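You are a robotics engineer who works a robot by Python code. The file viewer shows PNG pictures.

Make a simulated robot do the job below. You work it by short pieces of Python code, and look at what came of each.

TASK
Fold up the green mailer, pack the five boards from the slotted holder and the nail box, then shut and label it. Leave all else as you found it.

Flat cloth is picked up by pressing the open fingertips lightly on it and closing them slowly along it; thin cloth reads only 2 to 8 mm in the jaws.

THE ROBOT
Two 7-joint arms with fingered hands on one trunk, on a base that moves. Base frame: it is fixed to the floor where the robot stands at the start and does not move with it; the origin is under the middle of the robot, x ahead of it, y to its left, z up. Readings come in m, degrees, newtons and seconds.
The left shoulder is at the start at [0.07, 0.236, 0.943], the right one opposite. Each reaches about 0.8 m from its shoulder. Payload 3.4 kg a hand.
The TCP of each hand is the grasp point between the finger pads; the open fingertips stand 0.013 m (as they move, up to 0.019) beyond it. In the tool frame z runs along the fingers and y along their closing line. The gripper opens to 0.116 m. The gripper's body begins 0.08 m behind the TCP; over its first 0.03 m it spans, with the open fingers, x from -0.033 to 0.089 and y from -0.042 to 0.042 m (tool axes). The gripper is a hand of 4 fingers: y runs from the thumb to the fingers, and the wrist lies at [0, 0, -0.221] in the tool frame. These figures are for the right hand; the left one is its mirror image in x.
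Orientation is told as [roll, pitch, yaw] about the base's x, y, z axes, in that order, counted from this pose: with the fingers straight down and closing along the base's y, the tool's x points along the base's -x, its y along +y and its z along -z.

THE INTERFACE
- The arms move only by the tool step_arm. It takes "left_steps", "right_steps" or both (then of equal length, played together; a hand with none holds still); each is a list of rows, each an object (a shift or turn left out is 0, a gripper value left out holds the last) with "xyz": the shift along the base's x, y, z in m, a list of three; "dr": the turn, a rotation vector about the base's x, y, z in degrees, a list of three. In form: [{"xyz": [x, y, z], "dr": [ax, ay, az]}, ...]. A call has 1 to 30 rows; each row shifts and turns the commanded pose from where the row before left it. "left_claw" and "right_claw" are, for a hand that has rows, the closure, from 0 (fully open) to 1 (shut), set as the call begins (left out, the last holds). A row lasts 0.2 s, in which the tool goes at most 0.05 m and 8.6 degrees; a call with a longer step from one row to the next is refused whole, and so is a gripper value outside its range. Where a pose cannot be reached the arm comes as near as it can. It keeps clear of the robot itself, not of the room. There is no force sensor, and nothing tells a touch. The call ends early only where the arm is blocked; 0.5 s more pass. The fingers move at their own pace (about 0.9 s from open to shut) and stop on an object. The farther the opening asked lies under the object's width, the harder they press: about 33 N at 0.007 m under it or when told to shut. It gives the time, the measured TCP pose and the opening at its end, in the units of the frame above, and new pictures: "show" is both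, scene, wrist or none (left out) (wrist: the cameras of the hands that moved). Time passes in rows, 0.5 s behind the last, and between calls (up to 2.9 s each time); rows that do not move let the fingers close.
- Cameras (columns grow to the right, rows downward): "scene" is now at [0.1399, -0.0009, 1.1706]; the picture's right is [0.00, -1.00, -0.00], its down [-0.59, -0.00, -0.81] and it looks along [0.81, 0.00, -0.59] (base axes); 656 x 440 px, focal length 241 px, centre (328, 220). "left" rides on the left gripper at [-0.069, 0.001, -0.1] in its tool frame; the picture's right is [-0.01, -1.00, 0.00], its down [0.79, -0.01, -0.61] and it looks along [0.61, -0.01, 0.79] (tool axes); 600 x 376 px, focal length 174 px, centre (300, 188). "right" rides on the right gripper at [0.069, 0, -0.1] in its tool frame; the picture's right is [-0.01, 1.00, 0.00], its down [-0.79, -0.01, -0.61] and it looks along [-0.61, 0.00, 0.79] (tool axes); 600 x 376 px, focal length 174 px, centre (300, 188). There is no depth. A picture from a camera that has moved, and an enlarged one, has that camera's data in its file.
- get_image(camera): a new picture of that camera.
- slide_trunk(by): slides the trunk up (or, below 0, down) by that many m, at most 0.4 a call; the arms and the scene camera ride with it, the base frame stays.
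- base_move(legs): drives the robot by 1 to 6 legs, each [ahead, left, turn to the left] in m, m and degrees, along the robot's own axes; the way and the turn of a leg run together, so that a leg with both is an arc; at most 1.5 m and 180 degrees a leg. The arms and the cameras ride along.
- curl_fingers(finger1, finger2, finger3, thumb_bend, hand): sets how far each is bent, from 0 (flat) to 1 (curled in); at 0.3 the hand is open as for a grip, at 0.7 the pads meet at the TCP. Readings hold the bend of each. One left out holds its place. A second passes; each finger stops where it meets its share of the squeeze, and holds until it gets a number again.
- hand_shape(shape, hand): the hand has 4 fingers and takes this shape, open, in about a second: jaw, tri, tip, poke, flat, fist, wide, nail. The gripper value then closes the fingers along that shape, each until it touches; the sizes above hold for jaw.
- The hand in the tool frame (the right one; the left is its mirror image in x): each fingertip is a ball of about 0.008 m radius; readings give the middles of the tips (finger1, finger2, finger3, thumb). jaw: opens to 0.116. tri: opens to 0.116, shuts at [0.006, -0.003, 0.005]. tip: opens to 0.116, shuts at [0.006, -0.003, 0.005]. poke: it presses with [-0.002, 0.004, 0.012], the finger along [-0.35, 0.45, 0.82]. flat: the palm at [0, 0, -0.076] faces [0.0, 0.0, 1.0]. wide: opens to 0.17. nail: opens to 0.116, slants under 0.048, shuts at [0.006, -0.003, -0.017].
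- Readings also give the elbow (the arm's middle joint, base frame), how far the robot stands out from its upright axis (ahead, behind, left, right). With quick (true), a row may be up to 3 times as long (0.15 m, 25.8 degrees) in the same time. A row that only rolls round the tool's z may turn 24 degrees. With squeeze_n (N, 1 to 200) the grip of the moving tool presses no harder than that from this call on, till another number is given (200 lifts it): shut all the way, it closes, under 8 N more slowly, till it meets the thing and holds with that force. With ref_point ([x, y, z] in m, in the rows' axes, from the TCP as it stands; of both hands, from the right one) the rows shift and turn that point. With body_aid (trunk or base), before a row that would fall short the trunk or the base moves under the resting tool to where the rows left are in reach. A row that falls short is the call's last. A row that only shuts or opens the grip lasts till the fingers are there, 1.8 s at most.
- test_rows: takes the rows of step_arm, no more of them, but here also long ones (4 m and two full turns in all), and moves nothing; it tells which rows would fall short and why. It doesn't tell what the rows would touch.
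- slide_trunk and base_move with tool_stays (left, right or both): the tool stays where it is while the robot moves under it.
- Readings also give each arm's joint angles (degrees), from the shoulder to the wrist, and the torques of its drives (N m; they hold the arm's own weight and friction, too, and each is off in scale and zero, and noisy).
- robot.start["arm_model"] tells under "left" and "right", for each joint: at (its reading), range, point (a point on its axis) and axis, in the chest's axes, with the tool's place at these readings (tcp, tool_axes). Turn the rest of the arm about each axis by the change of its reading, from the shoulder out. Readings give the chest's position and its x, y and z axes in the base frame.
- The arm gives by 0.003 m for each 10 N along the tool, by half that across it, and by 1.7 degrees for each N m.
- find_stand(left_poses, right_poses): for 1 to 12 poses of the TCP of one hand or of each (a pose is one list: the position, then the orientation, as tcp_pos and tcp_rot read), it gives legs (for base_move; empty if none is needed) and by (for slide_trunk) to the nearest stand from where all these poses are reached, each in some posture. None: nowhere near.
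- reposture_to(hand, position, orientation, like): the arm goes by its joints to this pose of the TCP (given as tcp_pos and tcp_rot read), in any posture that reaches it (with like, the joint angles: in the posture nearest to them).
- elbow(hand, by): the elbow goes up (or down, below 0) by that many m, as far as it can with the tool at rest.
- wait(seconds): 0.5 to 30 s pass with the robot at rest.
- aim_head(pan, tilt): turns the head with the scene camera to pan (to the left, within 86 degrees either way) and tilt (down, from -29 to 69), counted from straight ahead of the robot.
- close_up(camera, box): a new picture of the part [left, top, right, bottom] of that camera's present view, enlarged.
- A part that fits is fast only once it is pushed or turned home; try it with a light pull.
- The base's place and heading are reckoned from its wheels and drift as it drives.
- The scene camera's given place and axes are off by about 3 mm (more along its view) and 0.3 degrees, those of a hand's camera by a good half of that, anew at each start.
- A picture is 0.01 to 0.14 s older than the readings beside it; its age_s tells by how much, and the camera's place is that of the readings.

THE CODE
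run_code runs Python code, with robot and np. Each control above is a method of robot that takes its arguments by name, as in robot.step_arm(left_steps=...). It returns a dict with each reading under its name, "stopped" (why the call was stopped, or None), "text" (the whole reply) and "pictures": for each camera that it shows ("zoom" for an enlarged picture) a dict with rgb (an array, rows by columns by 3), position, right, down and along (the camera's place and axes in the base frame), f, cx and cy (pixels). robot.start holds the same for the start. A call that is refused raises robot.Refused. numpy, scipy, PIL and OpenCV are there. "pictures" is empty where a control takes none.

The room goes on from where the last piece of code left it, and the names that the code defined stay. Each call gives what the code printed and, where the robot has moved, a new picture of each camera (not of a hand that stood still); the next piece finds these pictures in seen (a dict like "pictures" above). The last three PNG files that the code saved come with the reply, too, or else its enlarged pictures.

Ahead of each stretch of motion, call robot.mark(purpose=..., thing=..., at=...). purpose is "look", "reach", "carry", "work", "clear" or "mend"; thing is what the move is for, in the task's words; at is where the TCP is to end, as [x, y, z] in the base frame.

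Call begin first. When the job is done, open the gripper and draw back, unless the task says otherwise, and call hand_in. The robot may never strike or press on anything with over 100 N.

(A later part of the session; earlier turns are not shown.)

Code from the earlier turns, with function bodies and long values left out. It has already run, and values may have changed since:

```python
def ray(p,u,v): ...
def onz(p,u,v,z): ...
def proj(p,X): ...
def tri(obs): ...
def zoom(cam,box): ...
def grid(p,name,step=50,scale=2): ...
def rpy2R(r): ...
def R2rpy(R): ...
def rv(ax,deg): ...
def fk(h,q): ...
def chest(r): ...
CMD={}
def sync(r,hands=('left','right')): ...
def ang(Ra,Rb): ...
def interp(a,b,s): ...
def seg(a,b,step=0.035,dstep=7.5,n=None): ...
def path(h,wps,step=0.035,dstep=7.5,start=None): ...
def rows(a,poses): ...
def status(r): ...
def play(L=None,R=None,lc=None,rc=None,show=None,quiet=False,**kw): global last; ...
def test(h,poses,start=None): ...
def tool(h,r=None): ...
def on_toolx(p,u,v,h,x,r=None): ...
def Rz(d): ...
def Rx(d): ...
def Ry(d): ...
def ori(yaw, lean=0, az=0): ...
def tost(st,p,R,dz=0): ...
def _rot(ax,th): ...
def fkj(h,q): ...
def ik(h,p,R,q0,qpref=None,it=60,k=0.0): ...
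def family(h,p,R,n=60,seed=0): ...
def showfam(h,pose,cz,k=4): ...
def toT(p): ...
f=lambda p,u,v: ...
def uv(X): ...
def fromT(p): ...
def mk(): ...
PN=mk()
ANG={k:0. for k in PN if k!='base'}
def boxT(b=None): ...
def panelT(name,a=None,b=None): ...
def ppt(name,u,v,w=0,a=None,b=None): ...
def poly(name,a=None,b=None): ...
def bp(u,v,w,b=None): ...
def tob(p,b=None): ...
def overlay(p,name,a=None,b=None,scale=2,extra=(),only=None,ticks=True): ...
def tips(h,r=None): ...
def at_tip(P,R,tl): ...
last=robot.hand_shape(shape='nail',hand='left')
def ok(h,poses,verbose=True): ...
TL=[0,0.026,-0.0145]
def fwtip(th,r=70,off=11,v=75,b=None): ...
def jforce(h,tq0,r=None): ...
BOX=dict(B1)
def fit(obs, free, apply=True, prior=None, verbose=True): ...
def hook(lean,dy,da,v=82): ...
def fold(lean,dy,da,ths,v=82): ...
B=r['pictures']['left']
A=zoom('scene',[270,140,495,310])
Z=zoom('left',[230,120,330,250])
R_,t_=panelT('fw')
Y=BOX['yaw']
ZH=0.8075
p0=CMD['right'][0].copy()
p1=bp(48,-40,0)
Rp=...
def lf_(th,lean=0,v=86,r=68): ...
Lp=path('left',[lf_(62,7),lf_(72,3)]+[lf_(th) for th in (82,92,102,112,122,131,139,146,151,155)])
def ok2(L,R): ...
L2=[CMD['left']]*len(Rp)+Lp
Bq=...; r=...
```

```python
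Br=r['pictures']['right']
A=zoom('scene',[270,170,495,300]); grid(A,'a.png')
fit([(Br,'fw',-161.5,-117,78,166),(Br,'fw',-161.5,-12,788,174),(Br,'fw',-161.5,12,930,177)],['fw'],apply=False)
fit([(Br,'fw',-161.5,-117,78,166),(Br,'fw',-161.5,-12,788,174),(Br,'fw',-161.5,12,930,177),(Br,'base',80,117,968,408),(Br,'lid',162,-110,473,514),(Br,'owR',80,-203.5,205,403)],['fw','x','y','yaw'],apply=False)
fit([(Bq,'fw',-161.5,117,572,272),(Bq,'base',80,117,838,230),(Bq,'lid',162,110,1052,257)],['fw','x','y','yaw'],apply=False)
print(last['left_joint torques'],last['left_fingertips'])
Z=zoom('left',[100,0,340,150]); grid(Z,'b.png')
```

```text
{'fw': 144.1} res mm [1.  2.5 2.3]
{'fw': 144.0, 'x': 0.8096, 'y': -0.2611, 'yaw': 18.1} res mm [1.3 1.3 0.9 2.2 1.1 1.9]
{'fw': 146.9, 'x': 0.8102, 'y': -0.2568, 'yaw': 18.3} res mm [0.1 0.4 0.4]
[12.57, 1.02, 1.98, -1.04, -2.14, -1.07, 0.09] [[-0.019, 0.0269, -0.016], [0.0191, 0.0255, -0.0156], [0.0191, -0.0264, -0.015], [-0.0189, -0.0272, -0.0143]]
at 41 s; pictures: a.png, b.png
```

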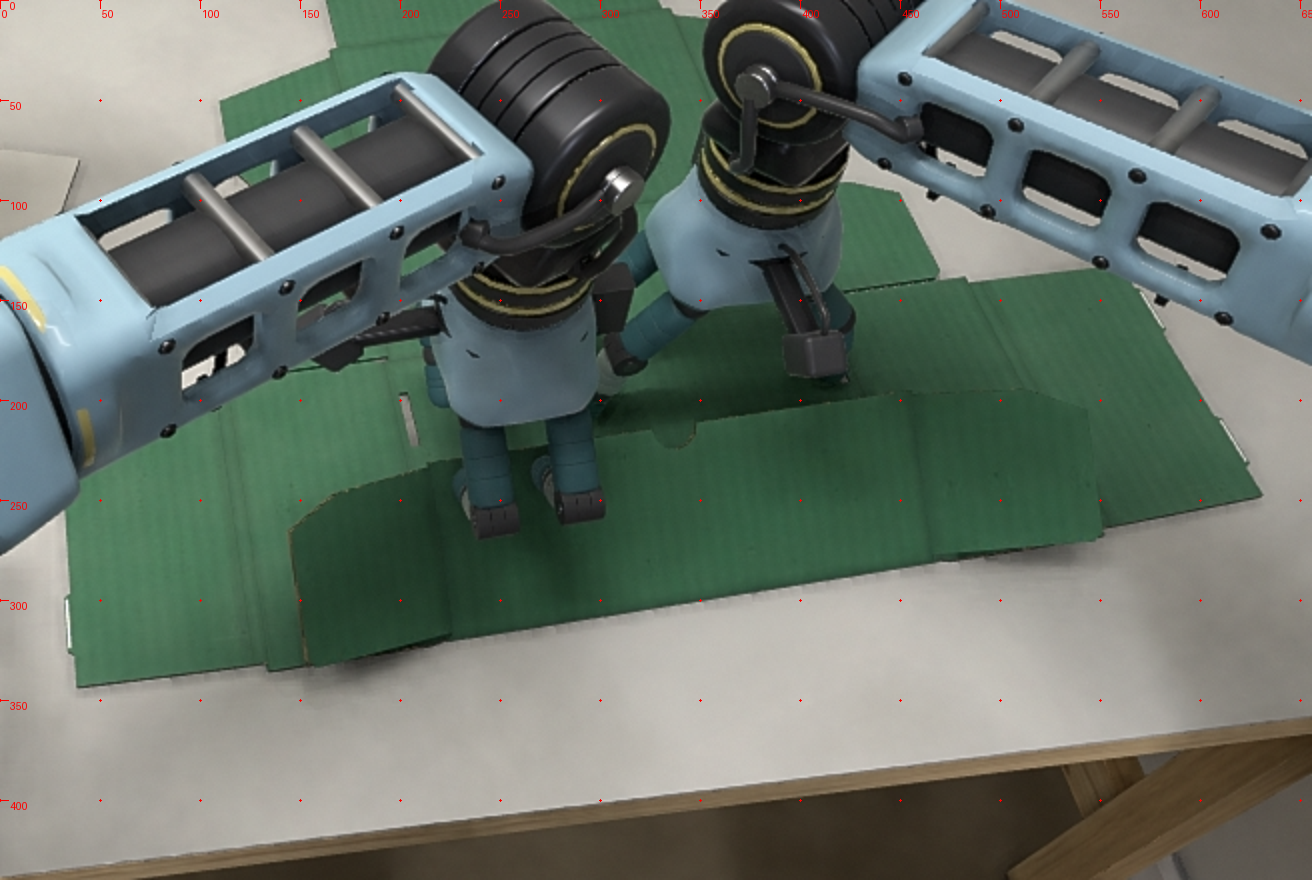

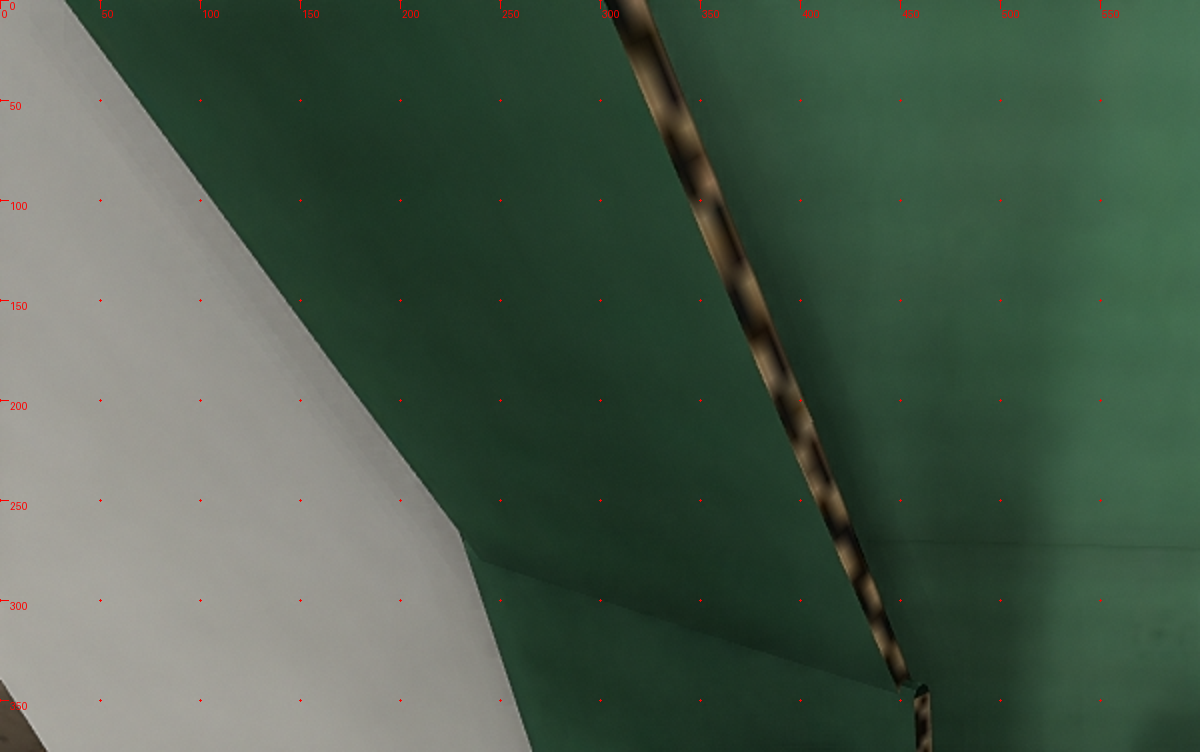

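```python
BOX.update(x=0.8098,y=-0.260,yaw=18.2); Y=BOX['yaw']
Lp=path('left',[lf_(th) for th in (145,133,120,107,94,82,72)])
robot.mark(purpose='work',thing='green mailer: let the front wall spring back',at=[float(x) for x in Lp[-1][0]])
r=play(L=Lp,show='wrist')
B=r['pictures']['left']; A=zoom('scene',[270,140,495,310])
ANG['fw']=81; overlay(A,'b.png',only=['base','fw','feL','feR','iwL','iwR']); overlay(B,'c.png',only=['base','fw','feL','feR'])
```

```text
t 42.8 stopped None
left [ 0.7023 -0.2064  0.8513] [-0.2, 0.0, 108.5] err mm [ 0.6 -1.4  0. ] deg 0.4 open 0.041 elb [0.5449, 0.0572, 1.0785] q [58.9, -10.3, -84.4, 74.1, -122.8, 91.7, 82.3]
right [ 0.867  -0.282   0.8142] [-0.2, -0.1, 19.2] err mm [-0.   1.9  6.7] deg 0.2 open 0.1158 elb [0.6715, -0.5102, 1.0924] q [51.3, 46.9, -67.1, 86.3, -115.3, 81.6, 125.3]
chest [0.313, -0.189, 1.2127]
at 43 s; pictures: scene, left, b.png, c.png
```

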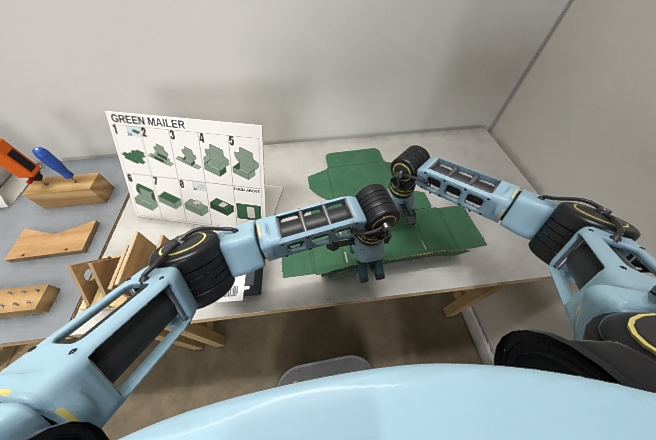

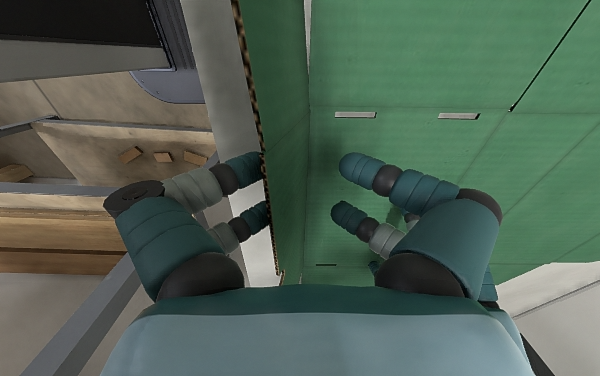

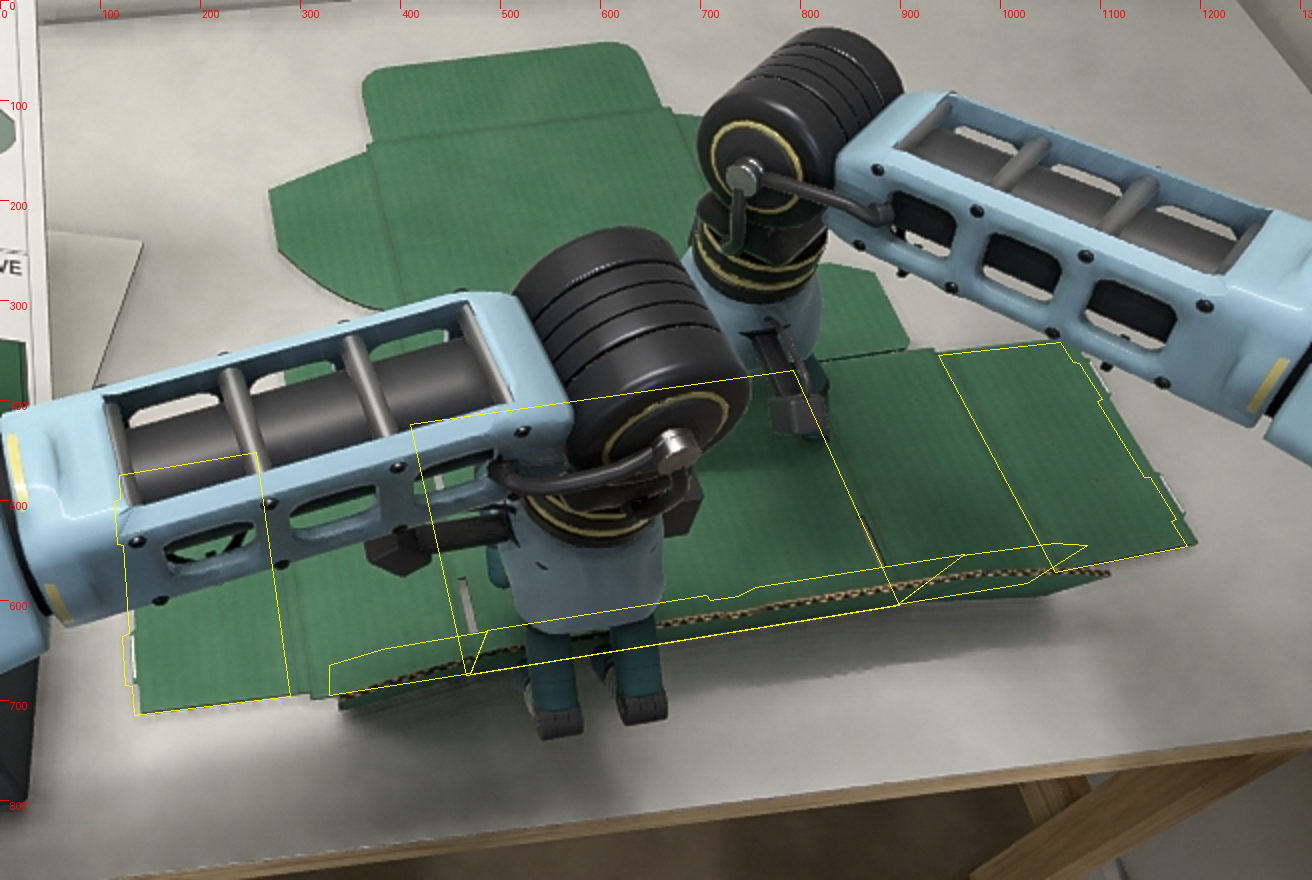

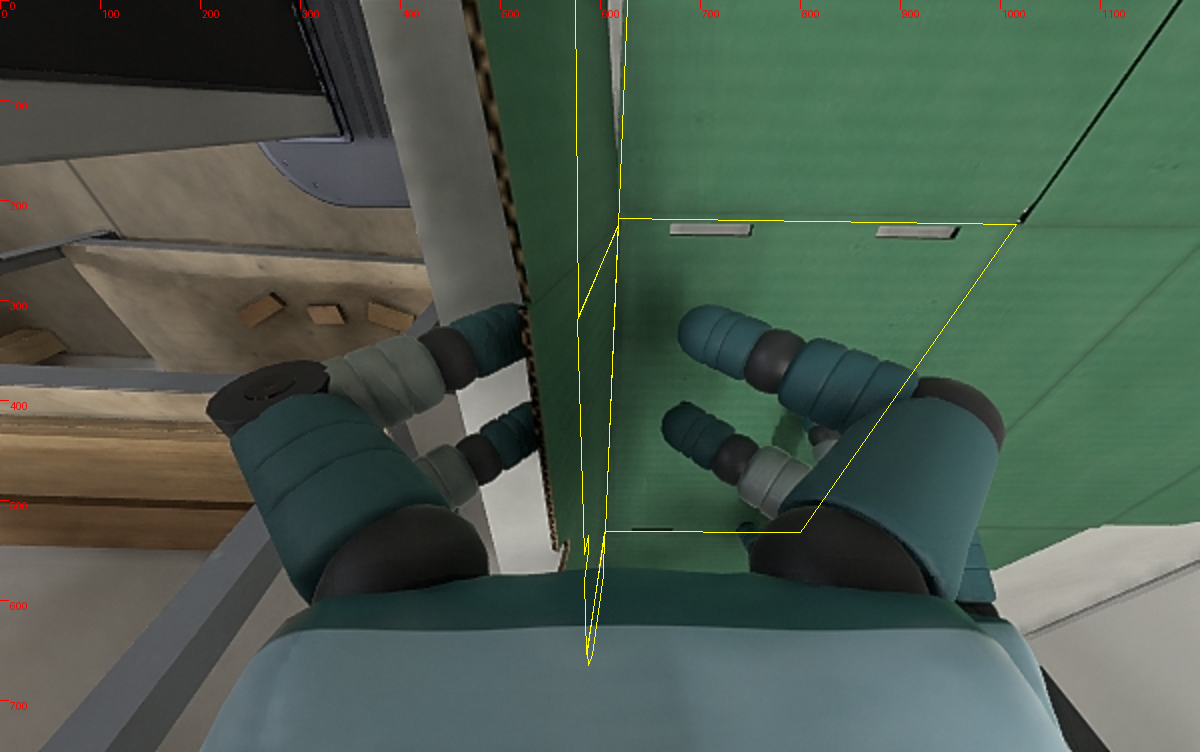

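```python
fit([(B,'fw',-161.5,117,529,303),(B,'fw',-161.5,12,557,549)],['fw'])
R_,t_=panelT('fw'); print(np.round((tips('left')-t_)@R_*1000,1))
fit([(A,'feL',-143,191,337,698),(A,'feR',-143,-191,1109,571),(A,'feL',-83,191,340,711),(A,'feR',-83,-191,1052,594)],['fw','feL','feR'],apply=False)
Z=zoom('scene',[340,240,400,290]); grid(Z,'a.png')
print(last['left_joint torques'],last['left_fingertips'])
```

```text
{'fw': 73.0} res mm [2.4 0.3]
[[-149.1  103.3  -12.7]
 [-148.6   65.3  -11.3]
 [-133.1   65.5   38.2]
 [-132.2  103.5   38.6]]
{'fw': 74.3, 'feL': -6.2, 'feR': -5.0} res mm [1.  5.1 3.6 9.9]
[11.55, -5.44, 4.86, 4.0, -0.02, 0.03, -0.1] [[-0.0189, 0.0268, -0.0157], [0.0191, 0.0255, -0.0156], [0.0191, -0.0264, -0.015], [-0.0189, -0.0272, -0.0143]]
at 43 s; pictures: a.png
```

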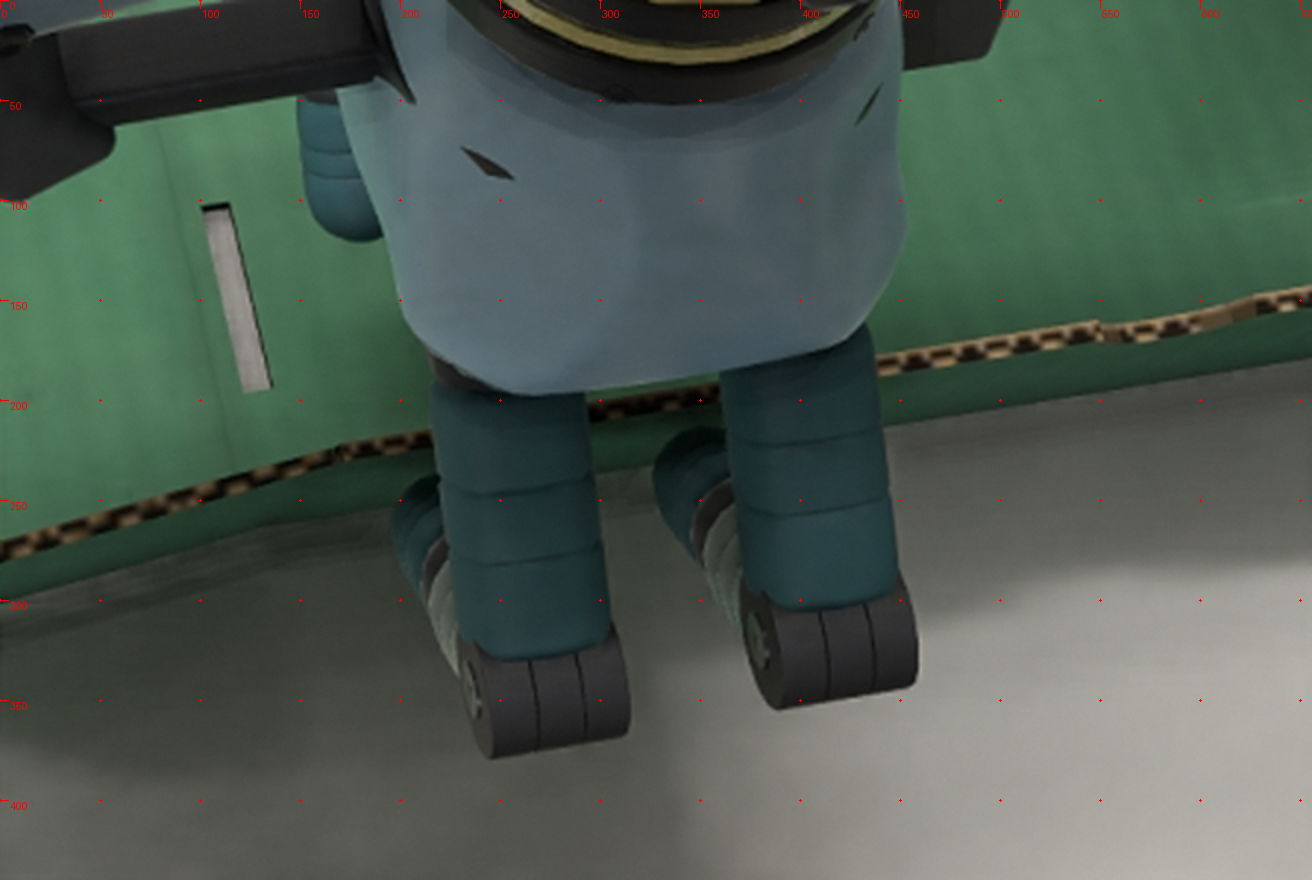

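```python
Lp=path('left',[lf_(62,6,v=80),lf_(54,12,v=72,r=66)])
robot.mark(purpose='reach',thing='green mailer: front wall',at=[float(x) for x in Lp[-1][0]])
r=play(L=Lp,show='wrist')
B=r['pictures']['left']; A=zoom('scene',[270,140,495,310])
ANG.update(fw=70,feL=-6,feR=-6); overlay(A,'b.png',only=['base','fw','feL','feR','iwL','iwR']); overlay(B,'c.png',only=['base','fw','feL','feR'])
```

```text
t 43.9 stopped None
left [ 0.6917 -0.223   0.8416] [-12.2, 0.1, 108.1] err mm [-1.3 -0.4 -1.1] deg 0.2 open 0.041 elb [0.5416, 0.0483, 1.0755] q [58.5, -11.4, -91.8, 81.1, -133.4, 90.1, 92.7]
right [ 0.867  -0.2822  0.8142] [0.1, -0.3, 19.1] err mm [-0.   1.7  6.7] deg 0.4 open 0.116 elb [0.6686, -0.5105, 1.0927] q [51.1, 47.1, -67.0, 86.4, -115.2, 81.3, 125.3]
chest [0.3128, -0.1894, 1.2127]
at 44 s; pictures: scene, left, b.png, c.png
```

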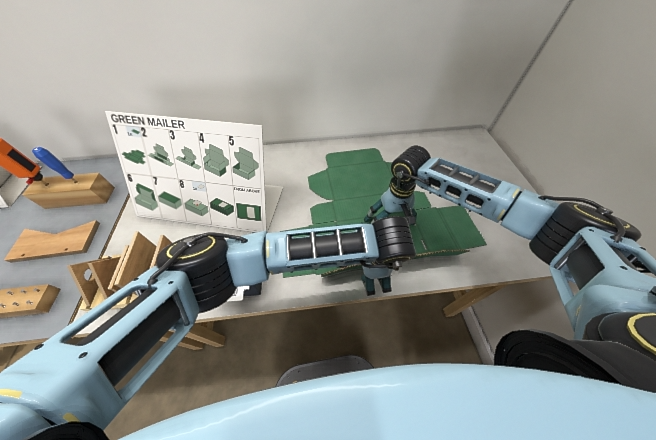

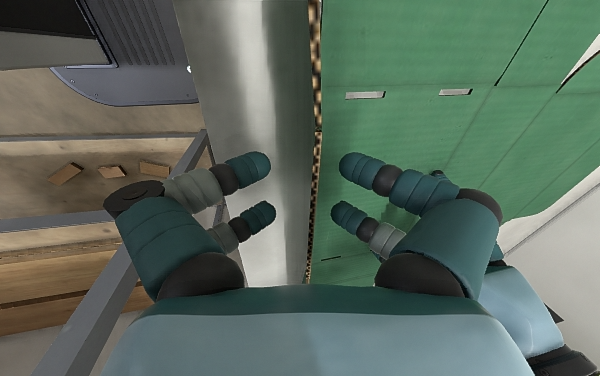

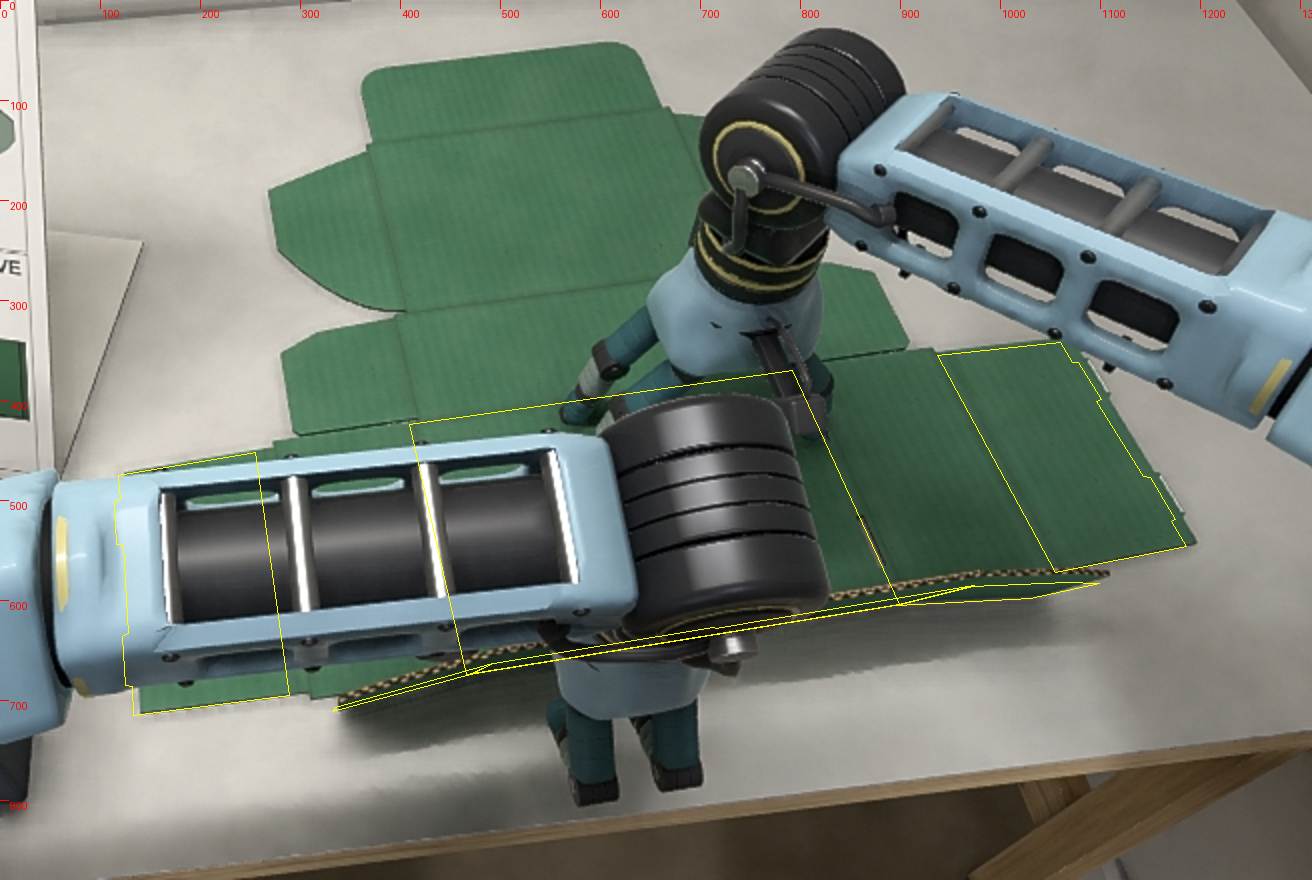

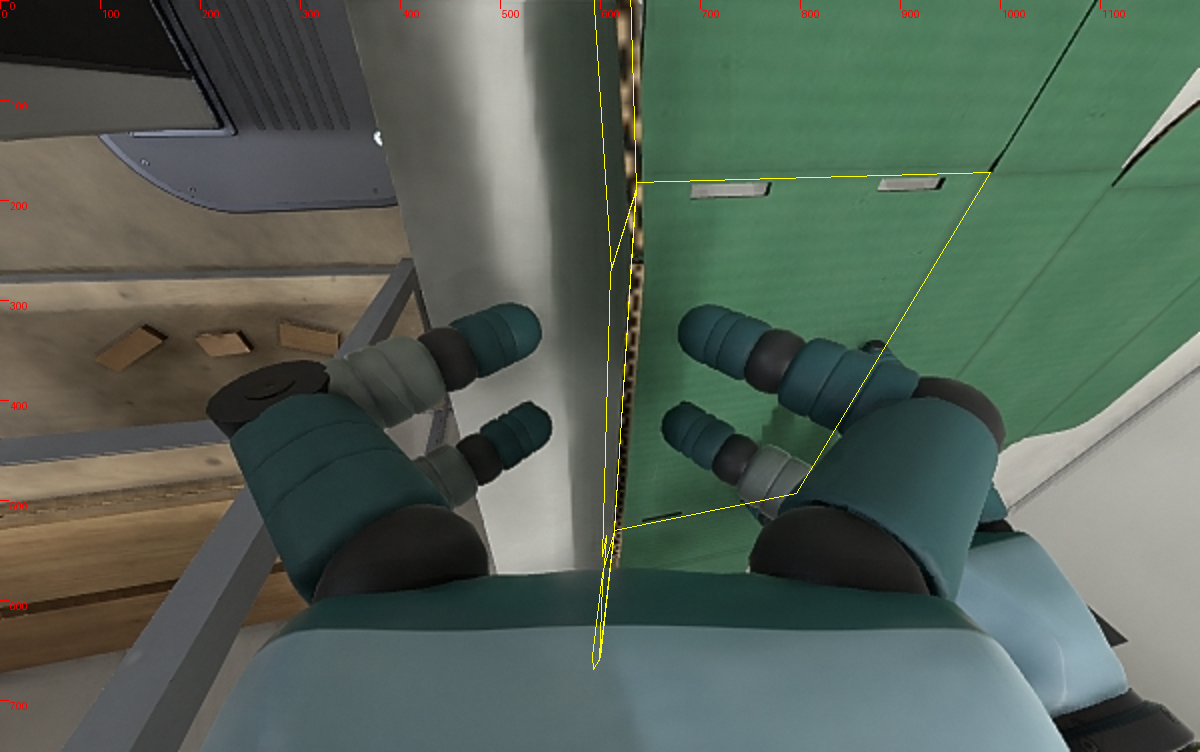

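```python
Lp=path('left',[lf_(66,5,v=80)]+[lf_(th) for th in (78,90,102,114,125,134,141,146,149)])
robot.mark(purpose='work',thing='green mailer: press and hold the front crease',at=[float(x) for x in Lp[-1][0]])
r=play(L=Lp)
print(r['left_joint torques'])
Br=robot.get_image(camera='right')['pictures']['right']; grid(Br,'a.png')
last=robot.wait(seconds=10); print(last['left_joint torques'])
Lp=path('left',[lf_(th) for th in (138,124,110,96,82)]+[lf_(70,6,v=78,r=66)])
r=play(L=Lp,show='wrist')
B=r['pictures']['left']; A=zoom('scene',[270,140,495,310])
ANG.update(fw=74); overlay(A,'b.png',only=['base','fw','feL','feR','iwL','iwR']); overlay(B,'c.png',only=['base','fw','feL','feR'])
```

```text
t 46.4 stopped None
left [ 0.7795 -0.1797  0.8368] [0.2, 0.1, 108.0] err mm [-2.1 -1.   2.3] deg 0.3 open 0.0413 elb [0.5534, 0.0182, 1.1046] q [63.3, -18.7, -82.0, 45.9, -119.5, 83.9, 63.9]
right [ 0.8671 -0.2821  0.8142] [0.0, -0.2, 19.1] err mm [0.1 1.8 6.7] deg 0.3 open 0.1157 elb [0.6699, -0.5106, 1.0916] q [51.3, 46.7, -67.1, 85.8, -115.2, 81.4, 125.1]
chest [0.3117, -0.1894, 1.2124]
[13.81, -1.5, 3.07, 1.5, -1.55, -0.93, 0.07]
[13.28, -2.57, 2.9, 1.14, -1.24, -0.72, -0.01]
t 58.2 stopped None
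left [ 0.7055 -0.2126  0.8497] [-6.2, 0.1, 108.2] err mm [ 1.3  0.  -1.4] deg 0.2 open 0.0416 elb [0.5452, 0.0532, 1.08] q [59.3, -11.1, -87.1, 76.3, -127.6, 90.5, 86.0]
right [ 0.8672 -0.2826  0.8138] [0.1, -0.1, 19.2] err mm [0.2 1.3 6.3] deg 0.2 open 0.1158 elb [0.6687, -0.5122, 1.0925] q [51.3, 46.9, -67.1, 86.1, -115.2, 81.5, 125.2]
chest [0.3142, -0.1899, 1.2127]
at 58 s; pictures: scene, left, a.png, b.png, c.png
```

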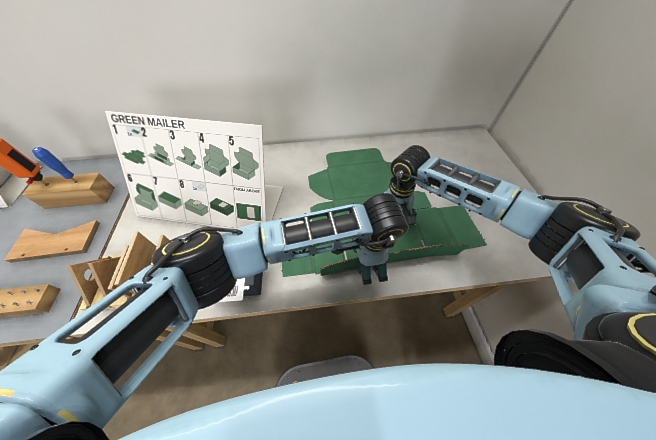

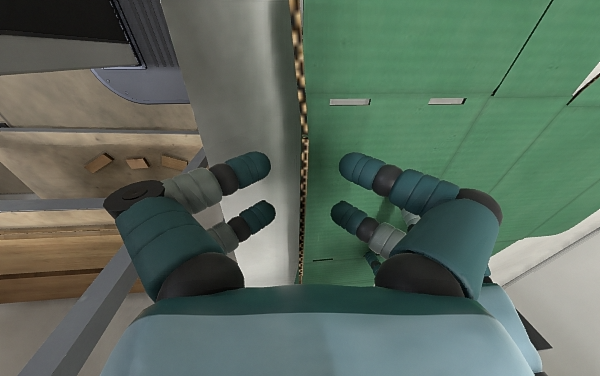

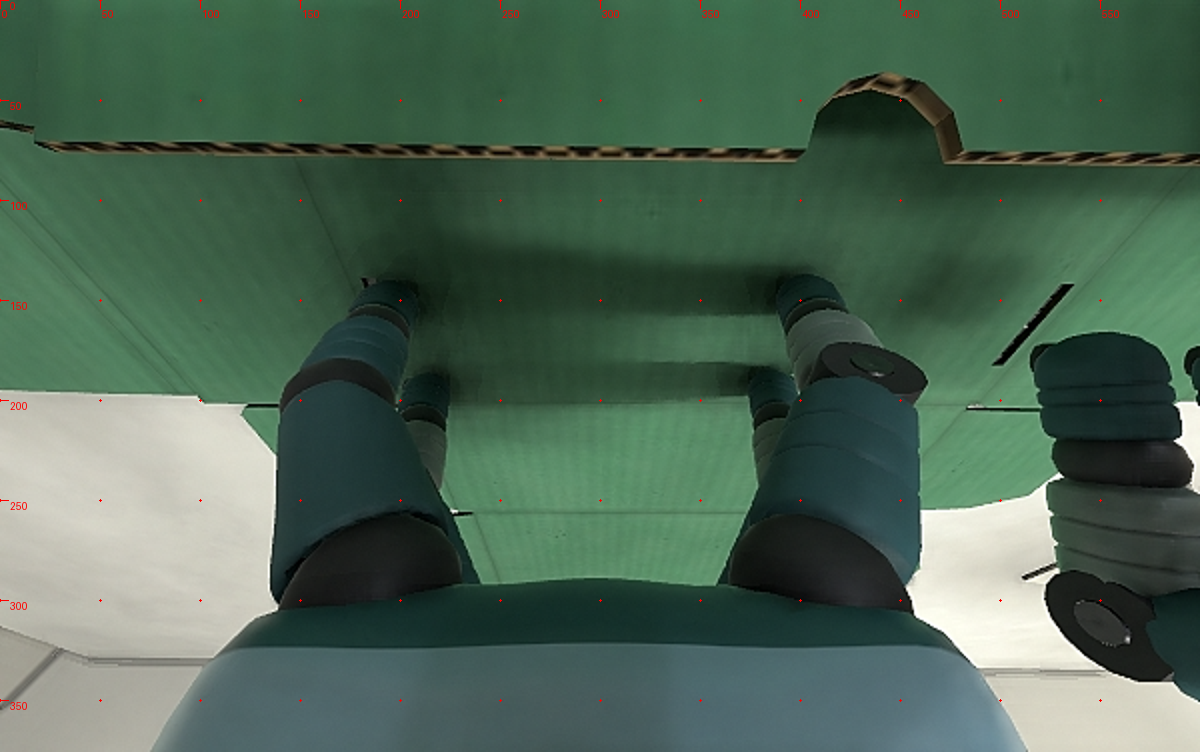

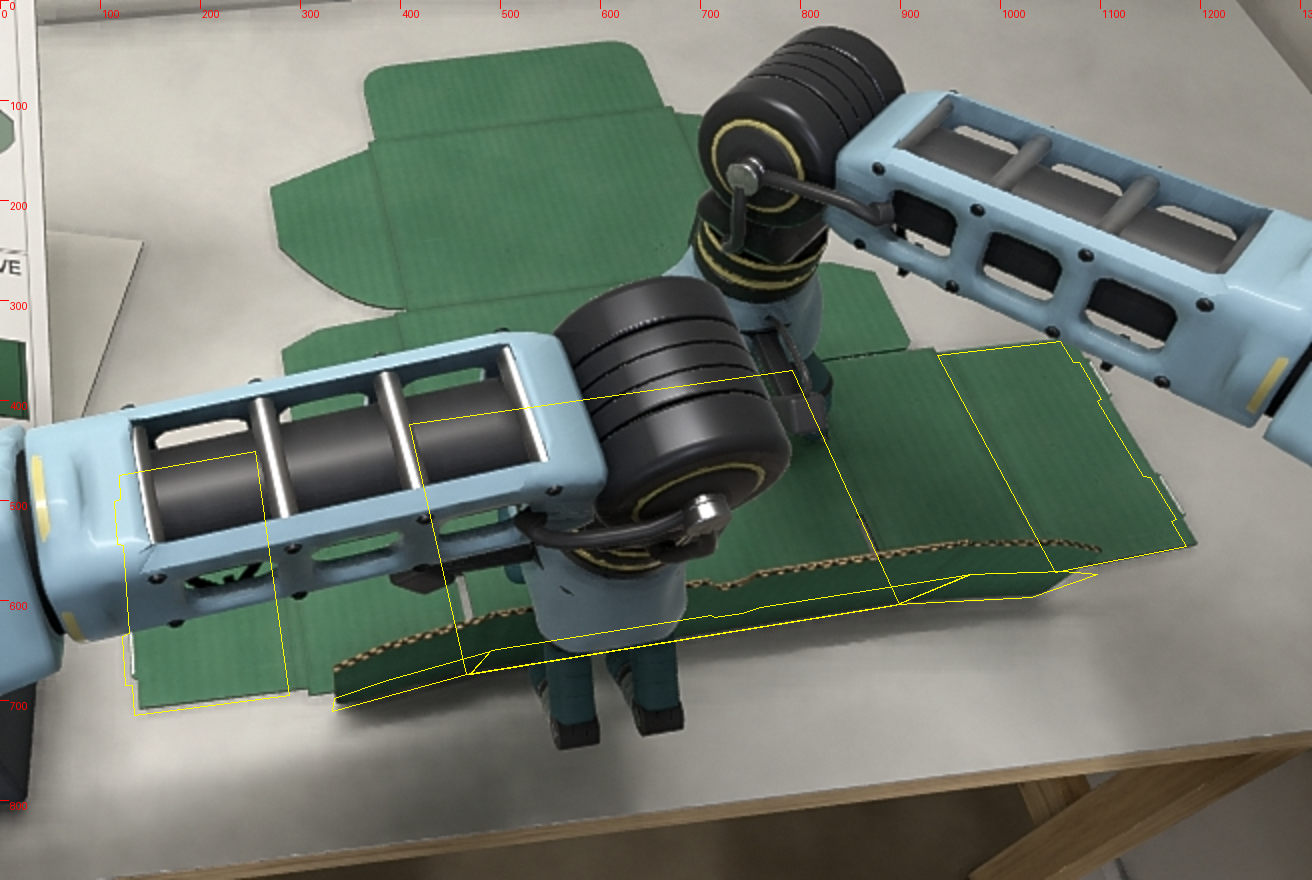

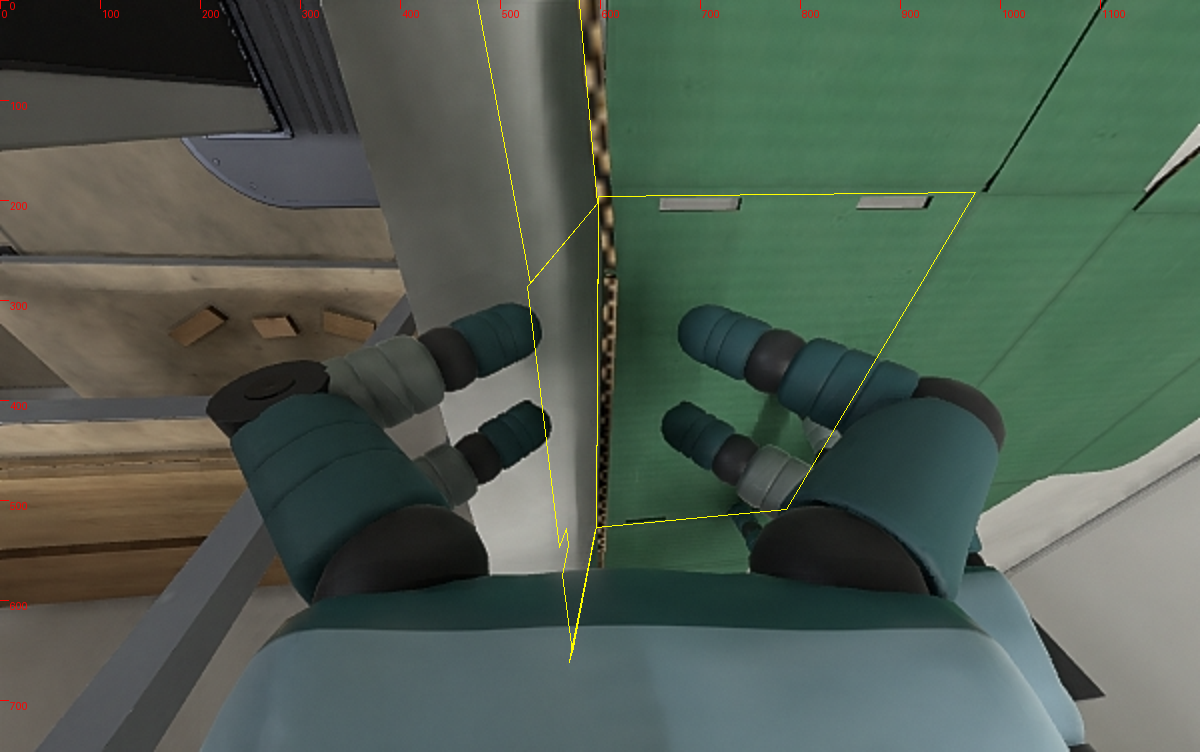

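```python
fit([(B,'fw',-161.5,117,617,277),(B,'fw',-161.5,12,605,540),(B,'base',80,117,985,191),(B,'lid',162,110,1134,209),(B,'base',-58,111,660,210),(B,'base',25,111,857,208)],['fw','x','y','yaw'],apply=False)
fit([(A,'iwR',-73,-290.5,1195,543),(A,'iwL',-73,290.5,139,708),(A,'flL',282,181,271,187),(A,'lid',315,-110,673,107),(A,'feL',-143,191,334,667),(A,'feR',-143,-191,1100,547),(A,'feL',-83,191,337,706),(A,'fw',-161.5,-12,755,574)],['x','y','yaw','fw','feL','feR'],apply=False)
```

```text
{'fw': 84.1, 'x': 0.8117, 'y': -0.2564, 'yaw': 18.0} res mm [0.7 1.9 0.5 0.7 0.9 0.2]
{'x': 0.8138, 'y': -0.2628, 'yaw': 17.8, 'fw': 83.9, 'feL': -7.3, 'feR': -5.4} res mm [1.8 1.7 2.3 2.6 1.5 2.5 1.2 0.9]
at 58 s; pictures: none, as the robot has not moved
```

```python
BOX.update(x=0.812,y=-0.2595,yaw=17.9); ANG.update(fw=84,feL=-7,feR=-5.5)
def pip_of(y,z):
    m=np.array([22.,-79]); d=np.array([y,z])-m; D=min(np.linalg.norm(d),96.9)
    a=np.arctan2(d[0],d[1])+np.arccos((45**2+D*D-52**2)/(2*45*D)); return m,m+45*np.array([np.sin(a),np.cos(a)])
def handsph(h,opening,tz=5):
    # spheres (x,y,z,r) in mm, tool frame, with part names
    S=[];N=[]; sx=1 if h=='right' else -1
    yt=opening*500+8
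    for nm,x,s in (('f1',19,1),('f2',-19,1),('f3',-19,-1),('th',19,-1)):
        m,p=pip_of(yt,tz); t=np.array([yt,tz])
        for k in np.linspace(0,1,8):
            q=t+(p-t)*k; S.append([sx*x,s*q[0],q[1],8+2.5*k]); N.append(nm+('tip' if k==0 else 'mid'))
        for k in np.linspace(0,1,6):
            q=p+(m-p)*k; S.append([sx*x,s*q[0],q[1],11]); N.append(nm+'prox')
    for z in (-86,-98,-110,-123):
        for x in (-23,-8,8,23):
            for y in (-32,-16,0,16,32): S.append([x,y,z,10]); N.append('body')
    for z in np.arange(-145,-225,-20): S.append([0,0,z,40]); N.append('wrist')
    S.append([0,0,-221,55]); N.append('wrist')
    for x in (42,55): S.append([sx*x,0,-112,10]); N.append('cam')
    for x,z in ((72,-100),(78,-112)):
        for y in (-6,6): S.append([sx*x,y,z,13]); N.append('cam')
    for z in (-112,-125,-138): S.append([-sx*44,0,z,11]); N.append('brk')
    return np.array(S)/1000,N
def d2poly(Q,P):
    # Q n x 3 in panel coords, P m x 2 ; distance to the slab z in [-0.003,0]
    n=len(P); dmin=np.full(len(Q),9.); ins=np.zeros(len(Q),bool)
    for i in range(n):
        a,b=P[i],P[(i+1)%n]; e=b-a; t=np.clip(((Q[:,:2]-a)@e)/(e@e),0,1)
        dmin=np.minimum(dmin,np.linalg.norm(Q[:,:2]-a-t[:,None]*e,axis=1))
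        if a[1]!=b[1]: ins^=((a[1]>Q[:,1])!=(b[1]>Q[:,1]))&(Q[:,0]<a[0]+(Q[:,1]-a[1])*e[0]/e[1])
    dmin[ins]=0; dz=np.maximum(np.abs(Q[:,2]+0.0015)-0.0015,0)
    return np.hypot(dmin,dz)
def clear(h,pose,opening,a=None,b=None,tz=5,lim=6,skip=()):
    S,N=handsph(h,opening,tz); W=pose[0]+S[:,:3]@pose[1].T; out=[]
    for k in PN:
        if k in skip: continue
        R,t=panelT(k,a,b); d=(d2poly((W-t)@R,np.array(PN[k][2])/1000)-S[:,3])*1000
        parts={}
        for i in np.where(d<lim)[0]: parts[N[i]]=min(parts.get(N[i],99),round(float(d[i])))
        if parts: out.append(k+':'+','.join('%s%+d'%kv for kv in parts.items()))
    d=(W[:,2]-S[:,3]-0.8005)*1000; i=d.argmin()
    if d[i]<lim: out.append('table:%s%+d'%(N[i],round(d[i])))
    return ' '.join(out)
def bR(b=None): return Rz((b or BOX)['yaw'])
def frame(z,y):
    z=np.array(z,float); z/=np.linalg.norm(z); y=np.array(y,float); y-=z*(y@z); y/=np.linalg.norm(y); return np.c_[np.cross(y,z),y,z]
def withA(**k): a=dict(ANG); a.update(k); return a
def withB(**k): b=dict(BOX); b.update(k); return b
OP=0.04; TLr=np.array([-0.019,OP/2+0.008,0.005])   # finger2, the outer finger nearest the crease
def Rcage(th,b,el,roll,yawo=0,r=62,v=-116,off=11):
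    z=Rz(yawo)@np.array([0,np.cos(np.radians(el)),-np.sin(np.radians(el))])
    y=np.array([np.sin(np.radians(roll)),0,-np.cos(np.radians(roll))])
    return at_tip(ppt('bw',80+r,v,-off,withA(bw=th),b),bR(b)@frame(z,y),TLr)
B2=withB(yaw=8.)
for th,el,roll,be in ((20,25,10,22),(35,25,25,20),(50,27,40,15),(70,28,58,8),(90,28,75,0),(110,30,88,0),(125,32,95,0),(140,34,100,-8)):
    ps=Rcage(th,B2,el,roll); print(th,clear('right',ps,OP,withA(bw=th,beR=be),B2))
Lh=at_tip(bp(-47,166,8,B2),ori(8,40,98),[0,0.009,0.005])
for th in (100,110,120,130,140): print('L',th,clear('left',Lh,0.002,withA(bw=th),B2))
```

```text
20 bw:f2tip+0,f2mid+2 beR:f2tip+0,f2mid+1,f2prox-2,body+6 flR:f1mid+5,f1prox+5 table:f2prox+6
35 bw:f2tip+0,f2mid+2 beR:f2tip+0,f2mid+1,f2prox+3 flR:f1prox-2
50 bw:f2tip+0,f2mid+2 beR:f2tip+0,f2mid+2 flR:f1prox-8,body+3
70 bw:f2tip+0,f2mid+3 beR:f2tip+0,f2mid+2 flR:f1prox-9,body-3,cam-3
90 bw:f2tip+0,f2mid+4 beR:f2tip+0,f2mid+3 flR:f1prox+0,body-4,cam-12
110 bw:f2tip+0,f2mid+5 beR:f2tip+0,f2mid+4 flR:thprox-2,body-9
125 bw:f2tip+0,f2mid+5 beR:f2tip+0,f2mid+4 flR:thprox-11,body-9
140 bw:f2tip+0,f2mid+5 lid:thtip+1,thmid-1 beR:f2tip+0,f2mid+4 flR:f3prox-2,thmid-7,thprox-11,body+4
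L 100 owL:f1tip+0,f1mid+2,f2tip+0,f2mid+2 table:f1tip+4
L 110 owL:f1tip+0,f1mid+2,f2tip+0,f2mid+2 table:f1tip+4
L 120 owL:f1tip+0,f1mid+2,f2tip+0,f2mid+2 table:f1tip+4
L 130 owL:f1tip+0,f1mid+2,f2tip+0,f2mid+2 table:f1tip+4
L 140 owL:f1tip+0,f1mid+2,f2tip+0,f2mid+2 flL:thmid+4,thprox-3,body+2 table:f1tip+4
at 58 s; pictures: none, as the robot has not moved
```

```python
from scipy.optimize import minimize
def mind(h,pose,opening,a,b,tz=5,touch={},only=None):
    S,N=handsph(h,opening,tz); N=np.array(N); W=pose[0]+S[:,:3]@pose[1].T; out=[]
    for k in (only or PN):
        R,t=panelT(k,a,b); d=(d2poly((W-t)@R,np.array(PN[k][2])/1000)-S[:,3])*1000
        if k in touch: d=d+np.where(np.isin(N,touch[k][0]),touch[k][1],0)
        out.append(d)
    out.append((W[:,2]-S[:,3]-0.8005)*1000)
    return np.concatenate(out)
def Rcage(th,b,el,roll,yawo=0,r=62,v=-116,off=11,fx=-0.019,op=0.04):
    z=Rz(yawo)@np.array([0,np.cos(np.radians(el)),-np.sin(np.radians(el))])
    y=np.array([np.sin(np.radians(roll)),0,-np.cos(np.radians(roll))])
    return at_tip(ppt('bw',80+r,v,-off,withA(bw=th),b),bR(b)@frame(z,y),[fx,op/2+0.008,0.005])
ONLY=['base','bw','lid','beR','flR','owR','iwR','fw','feR']
for fx,op in ((0.019,0.04),(-0.019,0.04),(0.019,0.06)):
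  print('fx',fx,'op',op)
  x=np.array([20,15,0,66.,20])
  for th in (20,35,50,70,90,110,125,140):
    def cost(x):
        el,roll,yo,r,be=x
        if th>90: be=0 if th<120 else -(th-120)*0.5
        ps=Rcage(th,B2,el,roll,yo,r,fx=fx,op=op)
        fn=['f1tip','f1mid'] if fx>0 else ['f2tip','f2mid']
        d=mind('right',ps,op,withA(bw=th,beR=be),B2,touch={'bw':(fn,8),'beR':(fn,8)},only=ONLY)
        return (np.maximum(0,7-d)**2).sum()+0.02*max(0,20-el)**2+0.03*max(0,yo)**2+0.003*yo**2+0.1*(r-66)**2+0.02*be**2+0.001*(roll-0.8*th)**2
    s=minimize(cost,x+[0,12,0,0,0],method='Nelder-Mead',options=dict(maxfev=250,xatol=0.5,fatol=0.2,initial_simplex=x+[0,12,0,0,0]+np.vstack([np.zeros(5),np.diag([8,12,8,4,8.])]))); x=s.x
    be=x[4] if th<=90 else (0 if th<120 else -(th-120)*0.5)
    print(th,np.round(x),round(s.fun),clear('right',Rcage(th,B2,*x[:4],fx=fx,op=op),op,withA(bw=th,beR=be),B2,lim=5))
```

```text
fx 0.019 op 0.04
20 [30.  7. 25. 68. 41.] 81 bw:f1tip+0,f1mid+2 beR:f1tip+1,f1mid+1,f2tip+3
35 [27. 38. 11. 70. 19.] 15 bw:f1tip+0,f1mid+2 beR:f1tip+0,f1mid+2
50 [18. 71.  3. 68.  6.] 2 bw:f1tip+0,f1mid+3 beR:f1tip+0,f1mid+2
70 [19. 86.  2. 66.  3.] 1 bw:f1tip+0,f1mid+3 beR:f1tip+0,f1mid+2
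90 [ 20. 101.   0.  66.   1.] 1 bw:f1tip+0,f1mid+4 beR:f1tip+0,f1mid+3
110 [ 23. 121.   4.  70.   3.] 3 bw:f1tip+0,f1mid+5 beR:f1tip+0,f1mid+4
125 [ 55. 142.   3.  66. -58.] 2 bw:f1tip+0 beR:f1tip+0
140 [ 58. 159.   0.  66. -42.] 4 bw:f1tip+0 beR:f1tip+0
fx -0.019 op 0.04
20 [23. -0.  1. 70. 25.] 16 bw:f2tip+0,f2mid+2 beR:f2tip+1,f2mid+1
35 [12. 19.  5. 66.  9.] 4 bw:f2tip+0,f2mid+3 beR:f2tip+0,f2mid+2
50 [12. 39.  3. 67.  8.] 3 bw:f2tip+0,f2mid+3 beR:f2tip+0,f2mid+3
70 [11. 57.  1. 67.  4.] 2 bw:f2tip+0,f2mid+4 beR:f2tip+0,f2mid+3
90 [13. 66.  1. 66.  0.] 1 bw:f2tip+0,f2mid+4 beR:f2tip+0,f2mid+2
110 [15. 91.  1. 66. -3.] 0 bw:f2tip+0,f2mid+4 beR:f2tip+0,f2mid+3
125 [ 19. 111.   1.  66.  -4.] 0 bw:f2tip+0,f2mid+5 beR:f2tip+0,f2mid+4
140 [ 19. 125.   0.  66.  -5.] 2 bw:f2tip+0 beR:f2tip+0,f2mid+3
fx 0.019 op 0.06
20 [26.  6. 27. 66. 42.] 83 bw:f1tip+0,f1mid+1 beR:f1tip+1,f1mid+1,f2tip+3 table:f2tip+5
35 [21. 38. 12. 71. 21.] 19 bw:f1tip+0,f1mid+2 beR:f1tip+0,f1mid+2
50 [18. 73.  5. 68.  9.] 4 bw:f1tip+0,f1mid+2 beR:f1tip+0,f1mid+1
70 [20. 96.  3. 66.  4.] 2 bw:f1tip+0,f1mid+2 beR:f1tip+0,f1mid+1
90 [ 35. 102.   1.  66.   1.] 1 bw:f1tip+0,f1mid+3 beR:f1tip+0,f1mid+2
110 [ 29. 120.  13.  71. -16.] 10 bw:f1tip+0,f1mid+5 beR:f1tip+0,f1mid+4
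125 [ 59. 144.  10.  66.  -4.] 5 bw:f1tip+0 beR:f1tip+0
140 [ 64. 160.   0.  66.   3.] 4 bw:f1tip+0 beR:f1tip+0
at 58 s; pictures: none, as the robot has not moved
```

```python
TAB=np.array([[12,23,0,70],[20,22,3,69],[35,17,19,67],[50,15,37,67],[70,14,54,66],[90,15,70,66],[110,17,91,66],[125,20,110,66],[143,21,126,66]],float)
def Rarc(th,b):
    el,roll,r=[np.interp(th,TAB[:,0],TAB[:,i]) for i in (1,2,3)]
    return Rcage(th,b,el,roll,0,r)
def shifted(poses,dl):
    d=Rz(last['robot x, y, heading'][2])@np.array([dl[0],dl[1],0])+[0,0,dl[2]]
    return [(p-d,R) for p,R in poses]
B2=withB(x=0.795,y=-0.268,yaw=6.)
for dl in ((0.10,-0.04,0),(0.10,-0.04,-0.05),(0.08,-0.04,-0.05)):
    pre=Rarc(12,B2); pre0=(pre[0]+bR(B2)@[0,-0.10,0.03],pre[1])
    ps=[pre0,pre]+[Rarc(t,B2) for t in (25,40,55,70,85,100,115,130,143)]
    ps=shifted(ps,dl); ps=[(CMD['right'][0]+[0,0,0.06],CMD['right'][1])]+ps
    print(dl,ok('right',ps))
    q=np.array(last['right_joint angles']); c,C=chest(last)
    for p,R in path('right',ps):
        q,e,pts=ik('right',C.T@(p-c),C.T@R,q)
    print(np.round(q),e)
for t in (12,20,30,45,60,80,100,120,135,143): print(t,clear('right',Rarc(t,B2),0.04,withA(bw=t,beR=np.interp(t,[12,20,35,60,90,120,143],[28,24,13,5,0,0,-12])),B2,lim=4))
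print(toT(poly('iwL',b=B2))[:,:2].max(0),toT(poly('iwL',b=B2))[:,:2].min(0),toT(poly('flL',b=B2))[:,:2].max(0))
```

```text
right right hand would fall short: row 10, 11, 12 (row 10: joint 6, 7 at its end (1 is at the shoulder); short by 0.024 m and 15.0 degrees; another posture of the arm reaches the last pose; with body_aid the robot looks for a place from which the rows are in reach)
(0.1, -0.04, 0) False
[ -17.   16.   38.   95.  -90.  110. -171.] 0.22204883947444617
right right hand would fall short: row 10, 11, 12 (row 10: joint 6, 7 at its end (1 is at the shoulder); short by 0.009 m and 6.0 degrees; another posture of the arm reaches the last pose; with body_aid the robot looks for a place from which the rows are in reach)
(0.1, -0.04, -0.05) False
[ -15.   14.   42.  103.  -87.  114. -171.] 0.1813780566434722
right right hand would fall short: row 10, 11, 12 (row 10: joint 6, 7 at its end (1 is at the shoulder); short by 0.009 m and 6.0 degrees; another posture of the arm reaches the last pose; with body_aid the robot looks for a place from which the rows are in reach)
(0.08, -0.04, -0.05) False
[ -11.   15.   40.  100.  -89.  114. -171.] 0.1781772778975512
12 bw:f2tip+0,f2mid+2 beR:f2tip+1,f2mid+1 table:f1prox-4
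20 bw:f2tip+0,f2mid+2 beR:f2tip+1,f2mid+2
30 bw:f2tip+0,f2mid+3 beR:f2tip+0,f2mid+2
45 bw:f2tip+0,f2mid+3 beR:f2tip+0,f2mid+2
60 bw:f2tip+0,f2mid+3 beR:f2tip+0,f2mid+2 flR:cam+3
80 bw:f2tip+0,f2mid+4 beR:f2tip+0,f2mid+2 flR:cam+0
100 bw:f2tip+0 beR:f2tip+0,f2mid+3 flR:cam+1
120 bw:f2tip+0 beR:f2tip+0,f2mid+4 flR:body+3
135 bw:f2tip+0 beR:f2tip+0,f2mid+3 flR:thprox+4
143 bw:f2tip+0 beR:f2tip+0,f2mid+3 flR:thprox+3
[ 0.8148 -0.1703] [ 0.6548 -0.2737] [ 1.0171 -0.3283]
at 58 s; pictures: scene
```

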